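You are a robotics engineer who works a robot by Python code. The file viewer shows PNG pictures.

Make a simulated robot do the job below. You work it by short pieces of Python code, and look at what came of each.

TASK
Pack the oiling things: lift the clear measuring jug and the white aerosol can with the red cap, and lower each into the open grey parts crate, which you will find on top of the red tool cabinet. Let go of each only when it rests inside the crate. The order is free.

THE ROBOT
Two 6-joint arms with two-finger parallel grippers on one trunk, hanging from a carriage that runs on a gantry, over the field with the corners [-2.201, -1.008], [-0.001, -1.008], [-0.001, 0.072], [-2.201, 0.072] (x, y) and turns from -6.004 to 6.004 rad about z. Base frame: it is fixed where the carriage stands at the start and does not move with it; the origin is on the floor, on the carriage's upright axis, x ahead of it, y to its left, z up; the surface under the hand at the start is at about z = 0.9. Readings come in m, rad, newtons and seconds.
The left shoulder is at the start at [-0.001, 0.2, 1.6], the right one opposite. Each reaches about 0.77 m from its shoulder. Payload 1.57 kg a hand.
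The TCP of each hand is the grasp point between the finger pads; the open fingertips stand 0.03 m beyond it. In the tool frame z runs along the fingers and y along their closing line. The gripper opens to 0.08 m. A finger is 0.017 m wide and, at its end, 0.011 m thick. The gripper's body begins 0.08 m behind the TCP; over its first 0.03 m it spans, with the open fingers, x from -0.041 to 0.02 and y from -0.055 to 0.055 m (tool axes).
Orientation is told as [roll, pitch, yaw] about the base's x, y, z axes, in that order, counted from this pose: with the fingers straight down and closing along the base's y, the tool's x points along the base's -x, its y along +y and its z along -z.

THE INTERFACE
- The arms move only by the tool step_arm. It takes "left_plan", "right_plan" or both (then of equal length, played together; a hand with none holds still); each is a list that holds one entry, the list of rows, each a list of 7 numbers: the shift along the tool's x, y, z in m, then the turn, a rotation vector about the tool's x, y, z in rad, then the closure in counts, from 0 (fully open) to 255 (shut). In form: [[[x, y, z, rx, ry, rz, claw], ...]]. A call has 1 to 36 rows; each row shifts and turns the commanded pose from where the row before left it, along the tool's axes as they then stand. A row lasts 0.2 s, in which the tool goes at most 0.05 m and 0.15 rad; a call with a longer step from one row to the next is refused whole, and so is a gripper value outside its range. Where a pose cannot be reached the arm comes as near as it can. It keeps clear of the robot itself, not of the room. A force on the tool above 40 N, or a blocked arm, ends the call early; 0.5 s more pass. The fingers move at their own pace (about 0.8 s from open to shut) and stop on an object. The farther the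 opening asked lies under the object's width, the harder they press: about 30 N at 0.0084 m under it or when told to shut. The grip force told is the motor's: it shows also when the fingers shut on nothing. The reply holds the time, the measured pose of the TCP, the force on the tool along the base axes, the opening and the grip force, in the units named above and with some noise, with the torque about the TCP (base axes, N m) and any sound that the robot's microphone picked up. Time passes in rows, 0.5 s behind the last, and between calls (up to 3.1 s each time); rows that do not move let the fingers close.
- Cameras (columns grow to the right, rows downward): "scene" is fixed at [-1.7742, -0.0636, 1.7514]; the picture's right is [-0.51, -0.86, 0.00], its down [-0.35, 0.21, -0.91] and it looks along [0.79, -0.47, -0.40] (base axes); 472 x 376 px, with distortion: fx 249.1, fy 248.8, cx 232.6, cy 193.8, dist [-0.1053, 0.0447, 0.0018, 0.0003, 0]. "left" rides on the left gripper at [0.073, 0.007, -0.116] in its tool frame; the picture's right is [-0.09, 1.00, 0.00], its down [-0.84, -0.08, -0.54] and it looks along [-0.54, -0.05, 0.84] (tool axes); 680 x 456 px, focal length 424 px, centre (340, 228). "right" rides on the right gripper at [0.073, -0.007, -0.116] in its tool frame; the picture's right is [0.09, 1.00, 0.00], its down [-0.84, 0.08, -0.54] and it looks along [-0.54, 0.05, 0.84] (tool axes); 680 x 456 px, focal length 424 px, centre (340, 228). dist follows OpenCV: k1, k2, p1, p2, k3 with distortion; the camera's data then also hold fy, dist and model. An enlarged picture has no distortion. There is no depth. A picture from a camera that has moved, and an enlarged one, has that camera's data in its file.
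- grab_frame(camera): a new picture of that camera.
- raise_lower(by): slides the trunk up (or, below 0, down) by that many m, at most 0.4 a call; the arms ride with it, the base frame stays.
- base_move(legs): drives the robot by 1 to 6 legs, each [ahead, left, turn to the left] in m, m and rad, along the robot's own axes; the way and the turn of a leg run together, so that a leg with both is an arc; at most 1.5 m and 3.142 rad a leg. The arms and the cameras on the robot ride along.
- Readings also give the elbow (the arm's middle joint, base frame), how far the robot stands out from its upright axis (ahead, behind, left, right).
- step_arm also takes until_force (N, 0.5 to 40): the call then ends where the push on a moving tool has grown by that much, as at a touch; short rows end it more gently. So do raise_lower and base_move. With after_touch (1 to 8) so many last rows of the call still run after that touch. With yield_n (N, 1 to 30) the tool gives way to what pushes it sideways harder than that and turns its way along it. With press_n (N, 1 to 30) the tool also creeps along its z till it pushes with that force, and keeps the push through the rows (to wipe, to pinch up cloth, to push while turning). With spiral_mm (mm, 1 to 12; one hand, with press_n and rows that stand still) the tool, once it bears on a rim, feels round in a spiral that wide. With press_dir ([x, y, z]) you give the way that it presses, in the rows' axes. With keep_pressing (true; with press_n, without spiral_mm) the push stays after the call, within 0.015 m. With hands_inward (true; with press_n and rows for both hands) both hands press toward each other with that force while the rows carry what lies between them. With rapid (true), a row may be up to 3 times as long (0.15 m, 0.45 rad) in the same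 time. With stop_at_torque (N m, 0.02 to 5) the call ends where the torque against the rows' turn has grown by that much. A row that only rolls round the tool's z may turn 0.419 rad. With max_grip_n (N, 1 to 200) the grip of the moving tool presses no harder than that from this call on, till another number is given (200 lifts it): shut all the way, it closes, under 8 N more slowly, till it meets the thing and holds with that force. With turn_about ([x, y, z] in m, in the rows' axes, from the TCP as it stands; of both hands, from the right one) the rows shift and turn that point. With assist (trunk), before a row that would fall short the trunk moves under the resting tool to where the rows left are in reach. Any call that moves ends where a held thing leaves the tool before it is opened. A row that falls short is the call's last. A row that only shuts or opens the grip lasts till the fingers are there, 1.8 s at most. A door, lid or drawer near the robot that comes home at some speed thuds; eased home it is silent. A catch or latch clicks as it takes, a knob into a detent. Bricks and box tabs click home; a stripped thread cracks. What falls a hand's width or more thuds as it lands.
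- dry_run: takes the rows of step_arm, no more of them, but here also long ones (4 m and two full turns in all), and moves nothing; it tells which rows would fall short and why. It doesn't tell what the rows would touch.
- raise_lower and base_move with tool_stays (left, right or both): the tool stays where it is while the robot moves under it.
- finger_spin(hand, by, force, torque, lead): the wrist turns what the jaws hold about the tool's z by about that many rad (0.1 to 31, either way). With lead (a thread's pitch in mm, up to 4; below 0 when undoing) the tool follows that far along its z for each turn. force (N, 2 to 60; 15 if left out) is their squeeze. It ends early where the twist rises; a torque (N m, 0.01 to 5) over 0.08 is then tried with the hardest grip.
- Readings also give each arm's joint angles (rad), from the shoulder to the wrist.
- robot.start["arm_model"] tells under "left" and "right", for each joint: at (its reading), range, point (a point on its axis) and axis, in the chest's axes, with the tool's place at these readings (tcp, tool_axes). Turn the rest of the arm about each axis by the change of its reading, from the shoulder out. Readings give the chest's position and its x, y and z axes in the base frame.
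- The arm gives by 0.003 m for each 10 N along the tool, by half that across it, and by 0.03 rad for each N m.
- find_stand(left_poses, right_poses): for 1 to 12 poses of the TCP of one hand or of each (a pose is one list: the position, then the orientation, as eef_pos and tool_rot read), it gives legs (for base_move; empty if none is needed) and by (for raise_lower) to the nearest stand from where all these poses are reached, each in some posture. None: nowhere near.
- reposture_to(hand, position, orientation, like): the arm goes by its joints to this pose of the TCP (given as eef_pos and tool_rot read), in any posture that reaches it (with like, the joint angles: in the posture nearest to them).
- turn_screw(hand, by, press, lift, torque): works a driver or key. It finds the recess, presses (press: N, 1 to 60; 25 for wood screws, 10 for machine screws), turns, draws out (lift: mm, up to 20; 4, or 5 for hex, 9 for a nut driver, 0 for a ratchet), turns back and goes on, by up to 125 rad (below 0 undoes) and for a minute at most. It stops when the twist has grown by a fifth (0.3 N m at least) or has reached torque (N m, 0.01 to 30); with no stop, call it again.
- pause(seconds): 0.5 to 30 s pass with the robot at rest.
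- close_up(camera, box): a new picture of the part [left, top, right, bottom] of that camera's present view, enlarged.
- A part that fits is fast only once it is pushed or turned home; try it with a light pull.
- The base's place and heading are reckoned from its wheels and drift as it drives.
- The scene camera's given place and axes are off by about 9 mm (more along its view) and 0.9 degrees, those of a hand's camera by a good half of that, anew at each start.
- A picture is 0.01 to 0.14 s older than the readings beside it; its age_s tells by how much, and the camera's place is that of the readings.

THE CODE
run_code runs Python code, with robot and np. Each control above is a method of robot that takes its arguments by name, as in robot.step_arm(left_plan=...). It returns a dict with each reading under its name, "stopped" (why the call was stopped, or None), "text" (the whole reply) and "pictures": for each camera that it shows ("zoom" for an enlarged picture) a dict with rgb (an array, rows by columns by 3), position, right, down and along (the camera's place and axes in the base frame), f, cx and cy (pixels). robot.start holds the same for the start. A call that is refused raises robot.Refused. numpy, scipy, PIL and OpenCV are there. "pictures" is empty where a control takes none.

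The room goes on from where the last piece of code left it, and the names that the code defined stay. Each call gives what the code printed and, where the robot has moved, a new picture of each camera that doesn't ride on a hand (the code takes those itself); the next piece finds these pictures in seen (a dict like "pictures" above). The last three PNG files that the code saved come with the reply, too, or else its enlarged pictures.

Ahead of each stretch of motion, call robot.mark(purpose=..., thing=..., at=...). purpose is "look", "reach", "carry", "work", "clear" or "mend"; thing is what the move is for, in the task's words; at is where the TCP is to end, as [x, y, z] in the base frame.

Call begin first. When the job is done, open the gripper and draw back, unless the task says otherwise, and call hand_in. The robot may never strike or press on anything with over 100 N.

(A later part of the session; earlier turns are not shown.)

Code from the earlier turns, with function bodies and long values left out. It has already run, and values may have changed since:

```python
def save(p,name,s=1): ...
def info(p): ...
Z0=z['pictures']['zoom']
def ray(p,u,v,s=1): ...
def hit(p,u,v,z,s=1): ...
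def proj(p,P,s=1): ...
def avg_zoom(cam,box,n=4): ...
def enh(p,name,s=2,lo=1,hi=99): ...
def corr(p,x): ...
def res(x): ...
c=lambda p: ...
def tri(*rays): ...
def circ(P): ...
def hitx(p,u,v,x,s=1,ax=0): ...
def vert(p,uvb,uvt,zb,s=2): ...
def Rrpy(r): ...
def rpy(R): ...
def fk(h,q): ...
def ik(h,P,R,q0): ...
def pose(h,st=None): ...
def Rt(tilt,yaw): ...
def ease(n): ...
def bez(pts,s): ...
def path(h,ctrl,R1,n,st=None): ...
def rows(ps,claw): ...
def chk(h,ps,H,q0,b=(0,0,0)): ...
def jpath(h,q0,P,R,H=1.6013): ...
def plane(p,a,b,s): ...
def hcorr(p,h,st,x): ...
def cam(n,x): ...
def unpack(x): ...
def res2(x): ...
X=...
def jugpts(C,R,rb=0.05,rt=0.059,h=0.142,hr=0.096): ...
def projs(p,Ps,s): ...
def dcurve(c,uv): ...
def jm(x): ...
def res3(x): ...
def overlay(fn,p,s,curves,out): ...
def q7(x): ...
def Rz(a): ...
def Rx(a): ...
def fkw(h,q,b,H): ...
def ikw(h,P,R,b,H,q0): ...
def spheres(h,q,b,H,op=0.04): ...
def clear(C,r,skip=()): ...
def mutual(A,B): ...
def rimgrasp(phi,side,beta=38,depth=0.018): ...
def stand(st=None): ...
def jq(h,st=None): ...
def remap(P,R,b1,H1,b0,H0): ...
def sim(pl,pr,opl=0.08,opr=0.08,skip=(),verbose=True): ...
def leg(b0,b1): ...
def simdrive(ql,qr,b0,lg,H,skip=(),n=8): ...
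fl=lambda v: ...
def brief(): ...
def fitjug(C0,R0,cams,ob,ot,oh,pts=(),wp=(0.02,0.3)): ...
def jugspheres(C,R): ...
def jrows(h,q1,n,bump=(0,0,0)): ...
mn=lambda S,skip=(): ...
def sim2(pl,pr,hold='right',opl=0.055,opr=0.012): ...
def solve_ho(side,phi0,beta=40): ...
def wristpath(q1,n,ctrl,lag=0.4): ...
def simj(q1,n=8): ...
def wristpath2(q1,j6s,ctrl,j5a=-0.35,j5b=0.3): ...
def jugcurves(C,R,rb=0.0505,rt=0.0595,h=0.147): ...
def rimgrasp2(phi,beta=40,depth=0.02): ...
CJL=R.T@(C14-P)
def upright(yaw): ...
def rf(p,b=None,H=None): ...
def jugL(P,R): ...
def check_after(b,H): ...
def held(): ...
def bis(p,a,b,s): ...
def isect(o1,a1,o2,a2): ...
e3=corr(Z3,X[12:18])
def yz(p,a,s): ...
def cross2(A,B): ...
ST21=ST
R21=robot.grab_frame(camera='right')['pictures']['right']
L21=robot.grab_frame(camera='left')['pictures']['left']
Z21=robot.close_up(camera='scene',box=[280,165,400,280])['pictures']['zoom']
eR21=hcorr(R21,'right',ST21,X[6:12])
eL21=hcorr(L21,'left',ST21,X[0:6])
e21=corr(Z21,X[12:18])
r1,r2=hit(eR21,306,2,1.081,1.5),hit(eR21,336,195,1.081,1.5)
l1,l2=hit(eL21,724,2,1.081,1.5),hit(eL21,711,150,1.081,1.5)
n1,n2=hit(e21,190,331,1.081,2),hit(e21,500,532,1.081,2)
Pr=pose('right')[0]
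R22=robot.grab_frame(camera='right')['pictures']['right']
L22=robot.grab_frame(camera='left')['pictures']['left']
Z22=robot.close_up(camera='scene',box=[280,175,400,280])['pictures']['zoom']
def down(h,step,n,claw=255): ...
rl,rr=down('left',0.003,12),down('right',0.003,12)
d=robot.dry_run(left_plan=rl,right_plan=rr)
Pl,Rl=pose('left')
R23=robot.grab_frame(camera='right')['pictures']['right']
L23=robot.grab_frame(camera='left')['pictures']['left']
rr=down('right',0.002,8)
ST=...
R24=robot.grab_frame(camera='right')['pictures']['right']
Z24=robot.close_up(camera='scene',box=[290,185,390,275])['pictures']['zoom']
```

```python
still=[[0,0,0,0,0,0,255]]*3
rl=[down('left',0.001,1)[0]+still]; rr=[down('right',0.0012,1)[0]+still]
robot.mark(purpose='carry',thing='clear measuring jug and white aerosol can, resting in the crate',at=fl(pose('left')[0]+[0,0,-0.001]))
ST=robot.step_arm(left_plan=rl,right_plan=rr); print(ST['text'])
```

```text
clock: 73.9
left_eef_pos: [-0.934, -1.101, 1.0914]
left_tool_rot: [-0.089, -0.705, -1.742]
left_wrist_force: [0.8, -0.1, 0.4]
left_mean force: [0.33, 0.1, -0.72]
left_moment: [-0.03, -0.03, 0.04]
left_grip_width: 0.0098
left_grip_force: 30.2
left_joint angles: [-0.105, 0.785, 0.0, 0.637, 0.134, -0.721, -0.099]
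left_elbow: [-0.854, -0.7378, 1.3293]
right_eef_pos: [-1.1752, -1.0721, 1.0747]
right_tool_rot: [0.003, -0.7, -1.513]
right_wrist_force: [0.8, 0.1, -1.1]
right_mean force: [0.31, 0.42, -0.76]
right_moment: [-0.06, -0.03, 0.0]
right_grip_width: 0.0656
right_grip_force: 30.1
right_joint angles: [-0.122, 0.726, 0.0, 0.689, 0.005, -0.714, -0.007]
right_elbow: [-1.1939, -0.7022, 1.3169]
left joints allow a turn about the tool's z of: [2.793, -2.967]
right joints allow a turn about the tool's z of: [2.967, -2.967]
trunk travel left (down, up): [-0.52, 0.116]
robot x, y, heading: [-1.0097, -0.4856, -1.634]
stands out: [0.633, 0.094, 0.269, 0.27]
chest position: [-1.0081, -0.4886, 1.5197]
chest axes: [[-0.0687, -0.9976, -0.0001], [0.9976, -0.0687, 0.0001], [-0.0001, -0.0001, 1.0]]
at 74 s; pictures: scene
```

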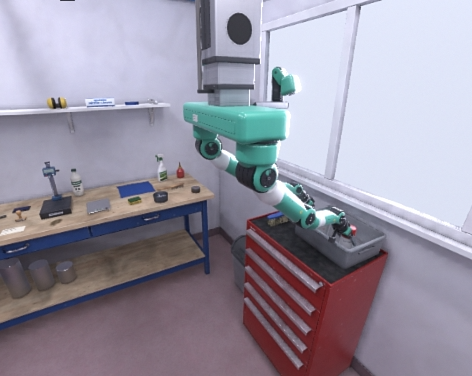

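```python
robot.mark(purpose='clear',thing='clear measuring jug and white aerosol can',at=fl(pose('left')[0]+[0,0,0.113]))
ST=robot.step_arm(left_plan=[[[0,0,0,0,0,0,135]]],right_plan=[[[0,0,0,0,0,0,0]]]); brief()
assert ST['stopped'] is None and ST['right_grip_width']>0.077 and ST['left_grip_width']>0.03
ST=robot.raise_lower(by=0.113); brief()
R25=robot.grab_frame(camera='right')['pictures']['right']; save(R25,'r25.png',1.5)
L25=robot.grab_frame(camera='left')['pictures']['left']; save(L25,'l25.png',1.5)
Z25=robot.close_up(camera='scene',box=[280,165,400,280])['pictures']['zoom']; save(Z25,'z25.png',2)
```

```text
stopped: None | stand [-1.0082 -0.4887 -1.6396] 1.5196
left [-0.9354, -1.1021, 1.0909] [-0.089, -0.705, -1.742] w 0.0378 gf 0.0 F [0.2, 0.3, -0.8] M [0.05, 0.03, -0.01] q [-0.105, 0.796, 0.0, 0.613, 0.136, -0.707, -0.101]
right [-1.1753, -1.0726, 1.0738] [0.003, -0.7, -1.513] w 0.0797 gf 0.0 F [-0.2, 0.0, 0.1] M [0.03, -0.03, -0.03] q [-0.122, 0.726, 0.0, 0.682, 0.005, -0.709, -0.007]
stopped: None | stand [-1.0088 -0.4897 -1.6396] 1.633
left [-0.9355, -1.1017, 1.204] [-0.088, -0.707, -1.742] w 0.0378 gf 0.0 F [0.0, -0.5, -1.0] M [0.0, 0.0, -0.02] q [-0.105, 0.792, 0.0, 0.618, 0.136, -0.709, -0.101]
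right [-1.174, -1.0721, 1.1868] [0.001, -0.702, -1.514] w 0.0797 gf 0.0 F [-0.7, 0.1, -0.6] M [0.02, -0.03, 0.0] q [-0.124, 0.723, 0.0, 0.686, 0.003, -0.709, -0.005]
at 77 s; pictures: scene, r25.png, l25.png, z25.png
```

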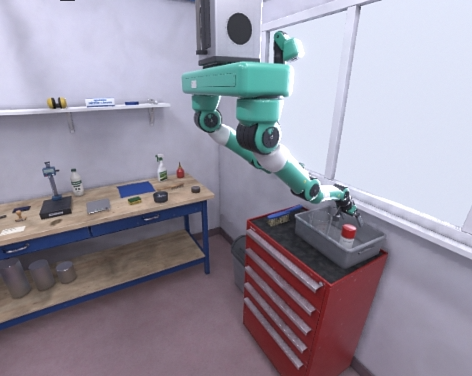

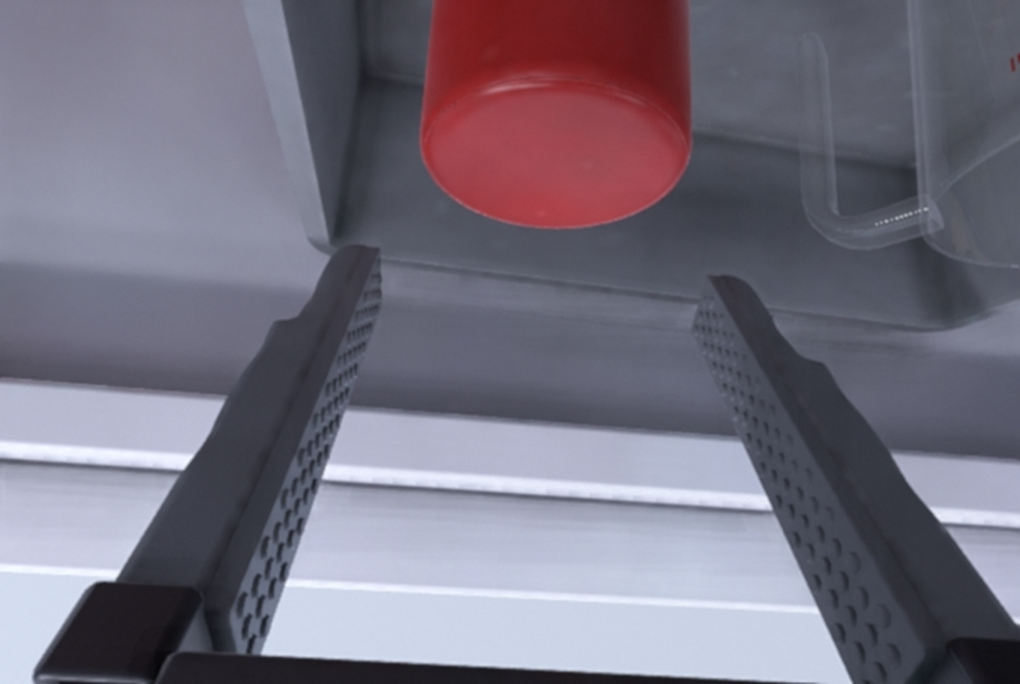

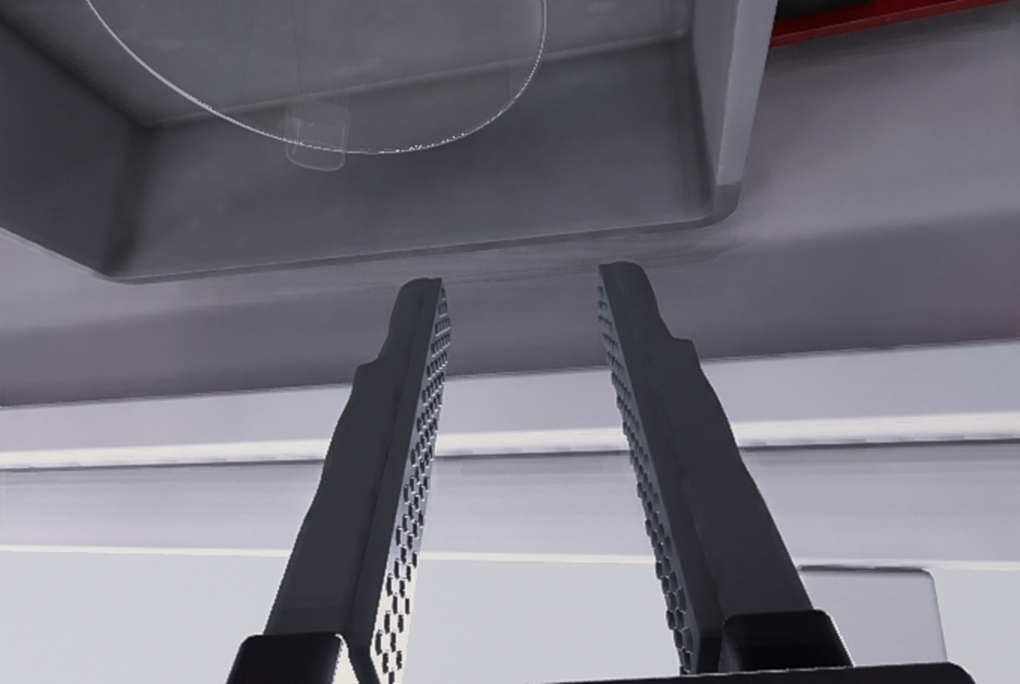

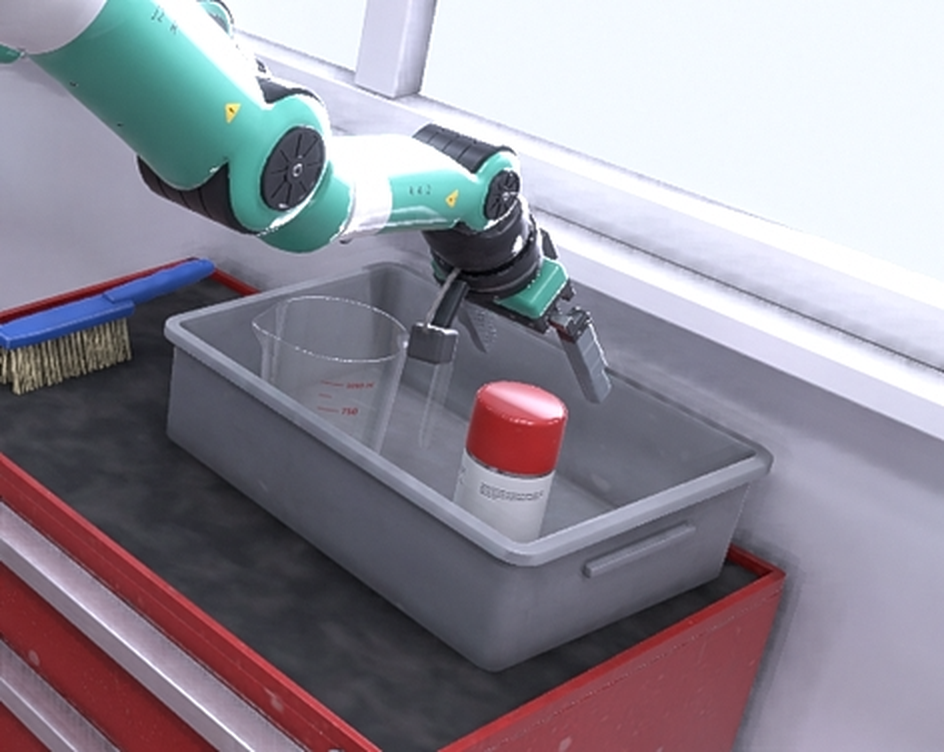

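```python
robot.mark(purpose='clear',thing='grey parts crate',at=fl(pose('left')[0]+[0.014,0.2,0]))
ST=robot.base_move(legs=[[-0.2,0,0]]); brief()
Z26=robot.close_up(camera='scene',box=[20,130,220,260])['pictures']['zoom']
save({'rgb':np.vstack([Z0['rgb'][60:290],Z26['rgb'][60:290]])},'cmp.png',2)
L26=robot.grab_frame(camera='left')['pictures']['left']; save(L26,'l26.png',1.5)
Z27=robot.close_up(camera='scene',box=[240,180,400,300])['pictures']['zoom']; save(Z27,'z27.png',2)
```

```text
stopped: None | stand [-0.9945 -0.2903 -1.6419] 1.6334
left [-0.9219, -0.9015, 1.2031] [-0.088, -0.706, -1.744] w 0.0378 gf 0.0 F [0.8, 0.1, -0.2] M [-0.01, -0.03, 0.01] q [-0.105, 0.791, 0.0, 0.62, 0.136, -0.709, -0.101]
right [-1.161, -0.8713, 1.1853] [0.001, -0.702, -1.516] w 0.0797 gf 0.0 F [-0.4, 0.3, 0.0] M [-0.01, 0.03, -0.02] q [-0.124, 0.723, 0.0, 0.688, 0.003, -0.709, -0.005]
at 79 s; pictures: scene, cmp.png, l26.png, z27.png
```

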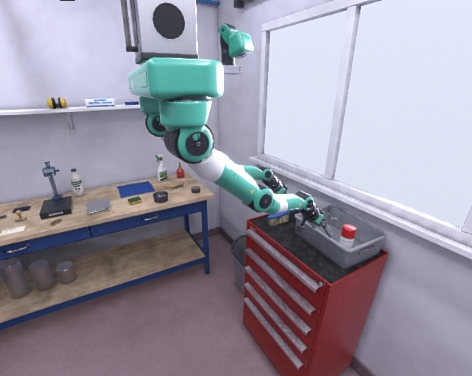

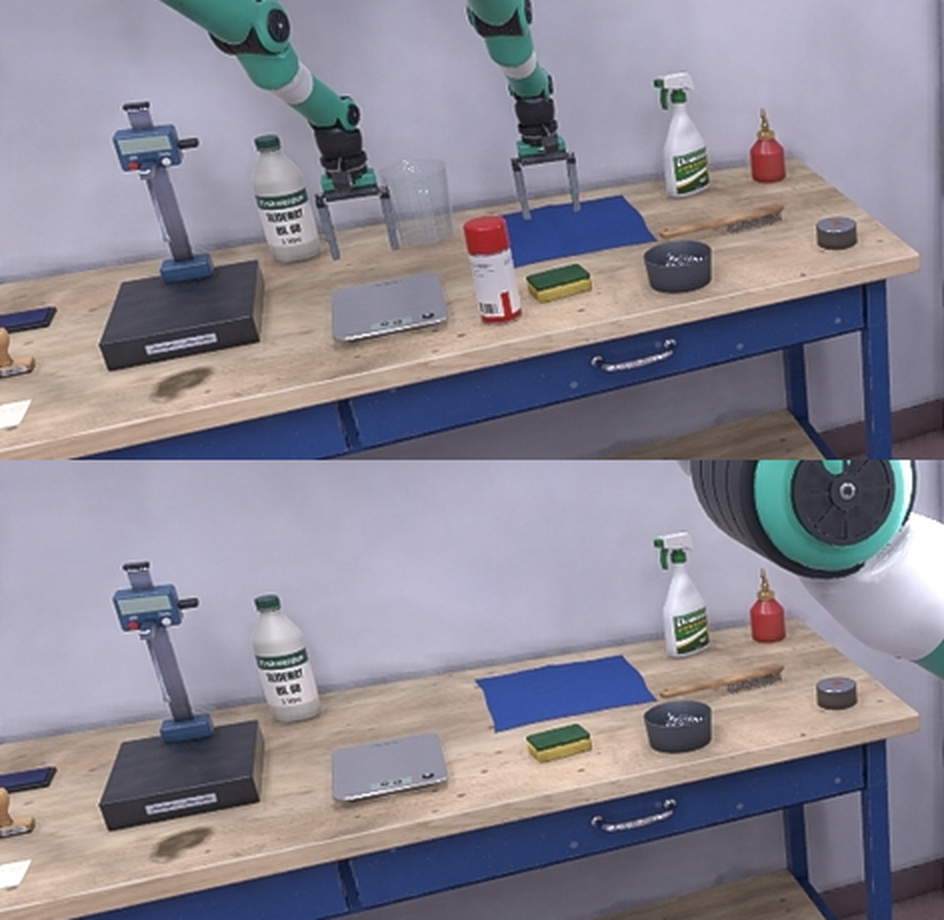

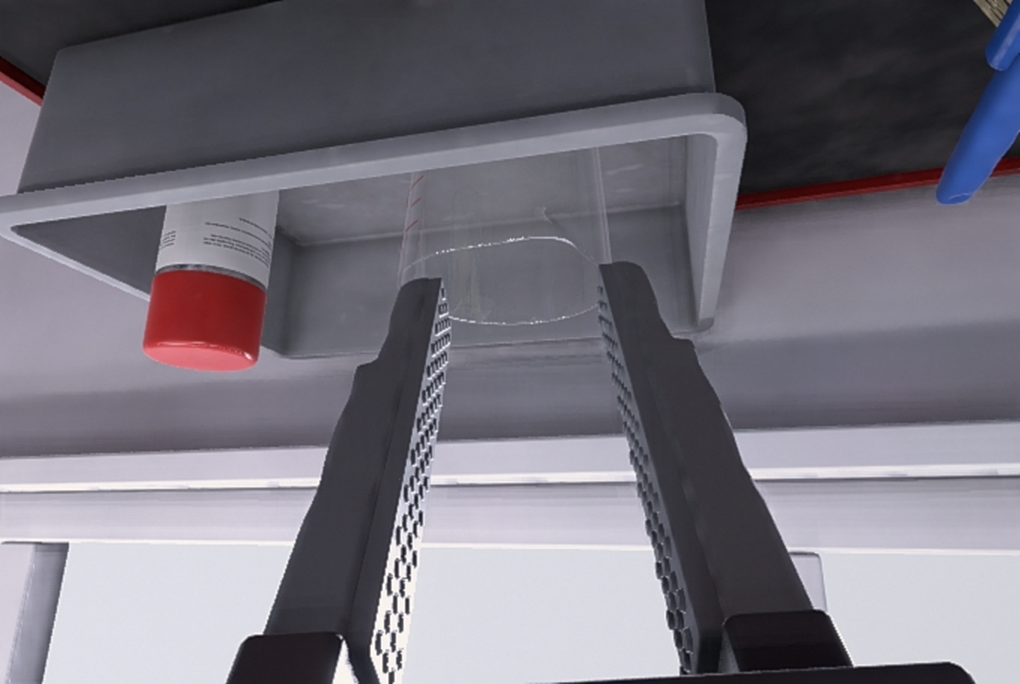

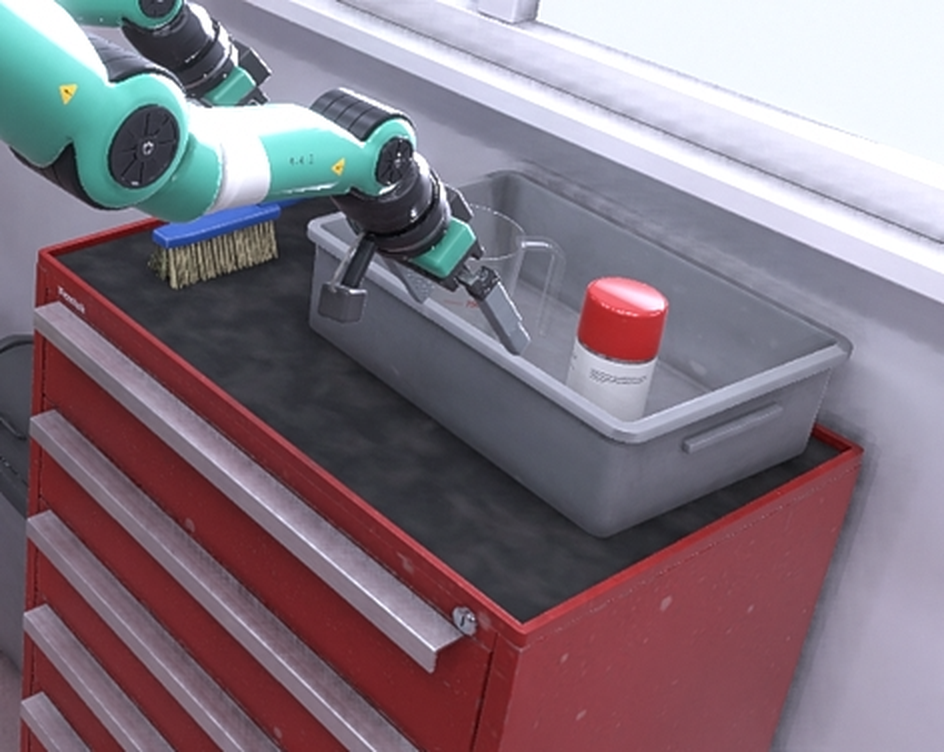

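Request:
hand_in()

```text
Handed in.
```

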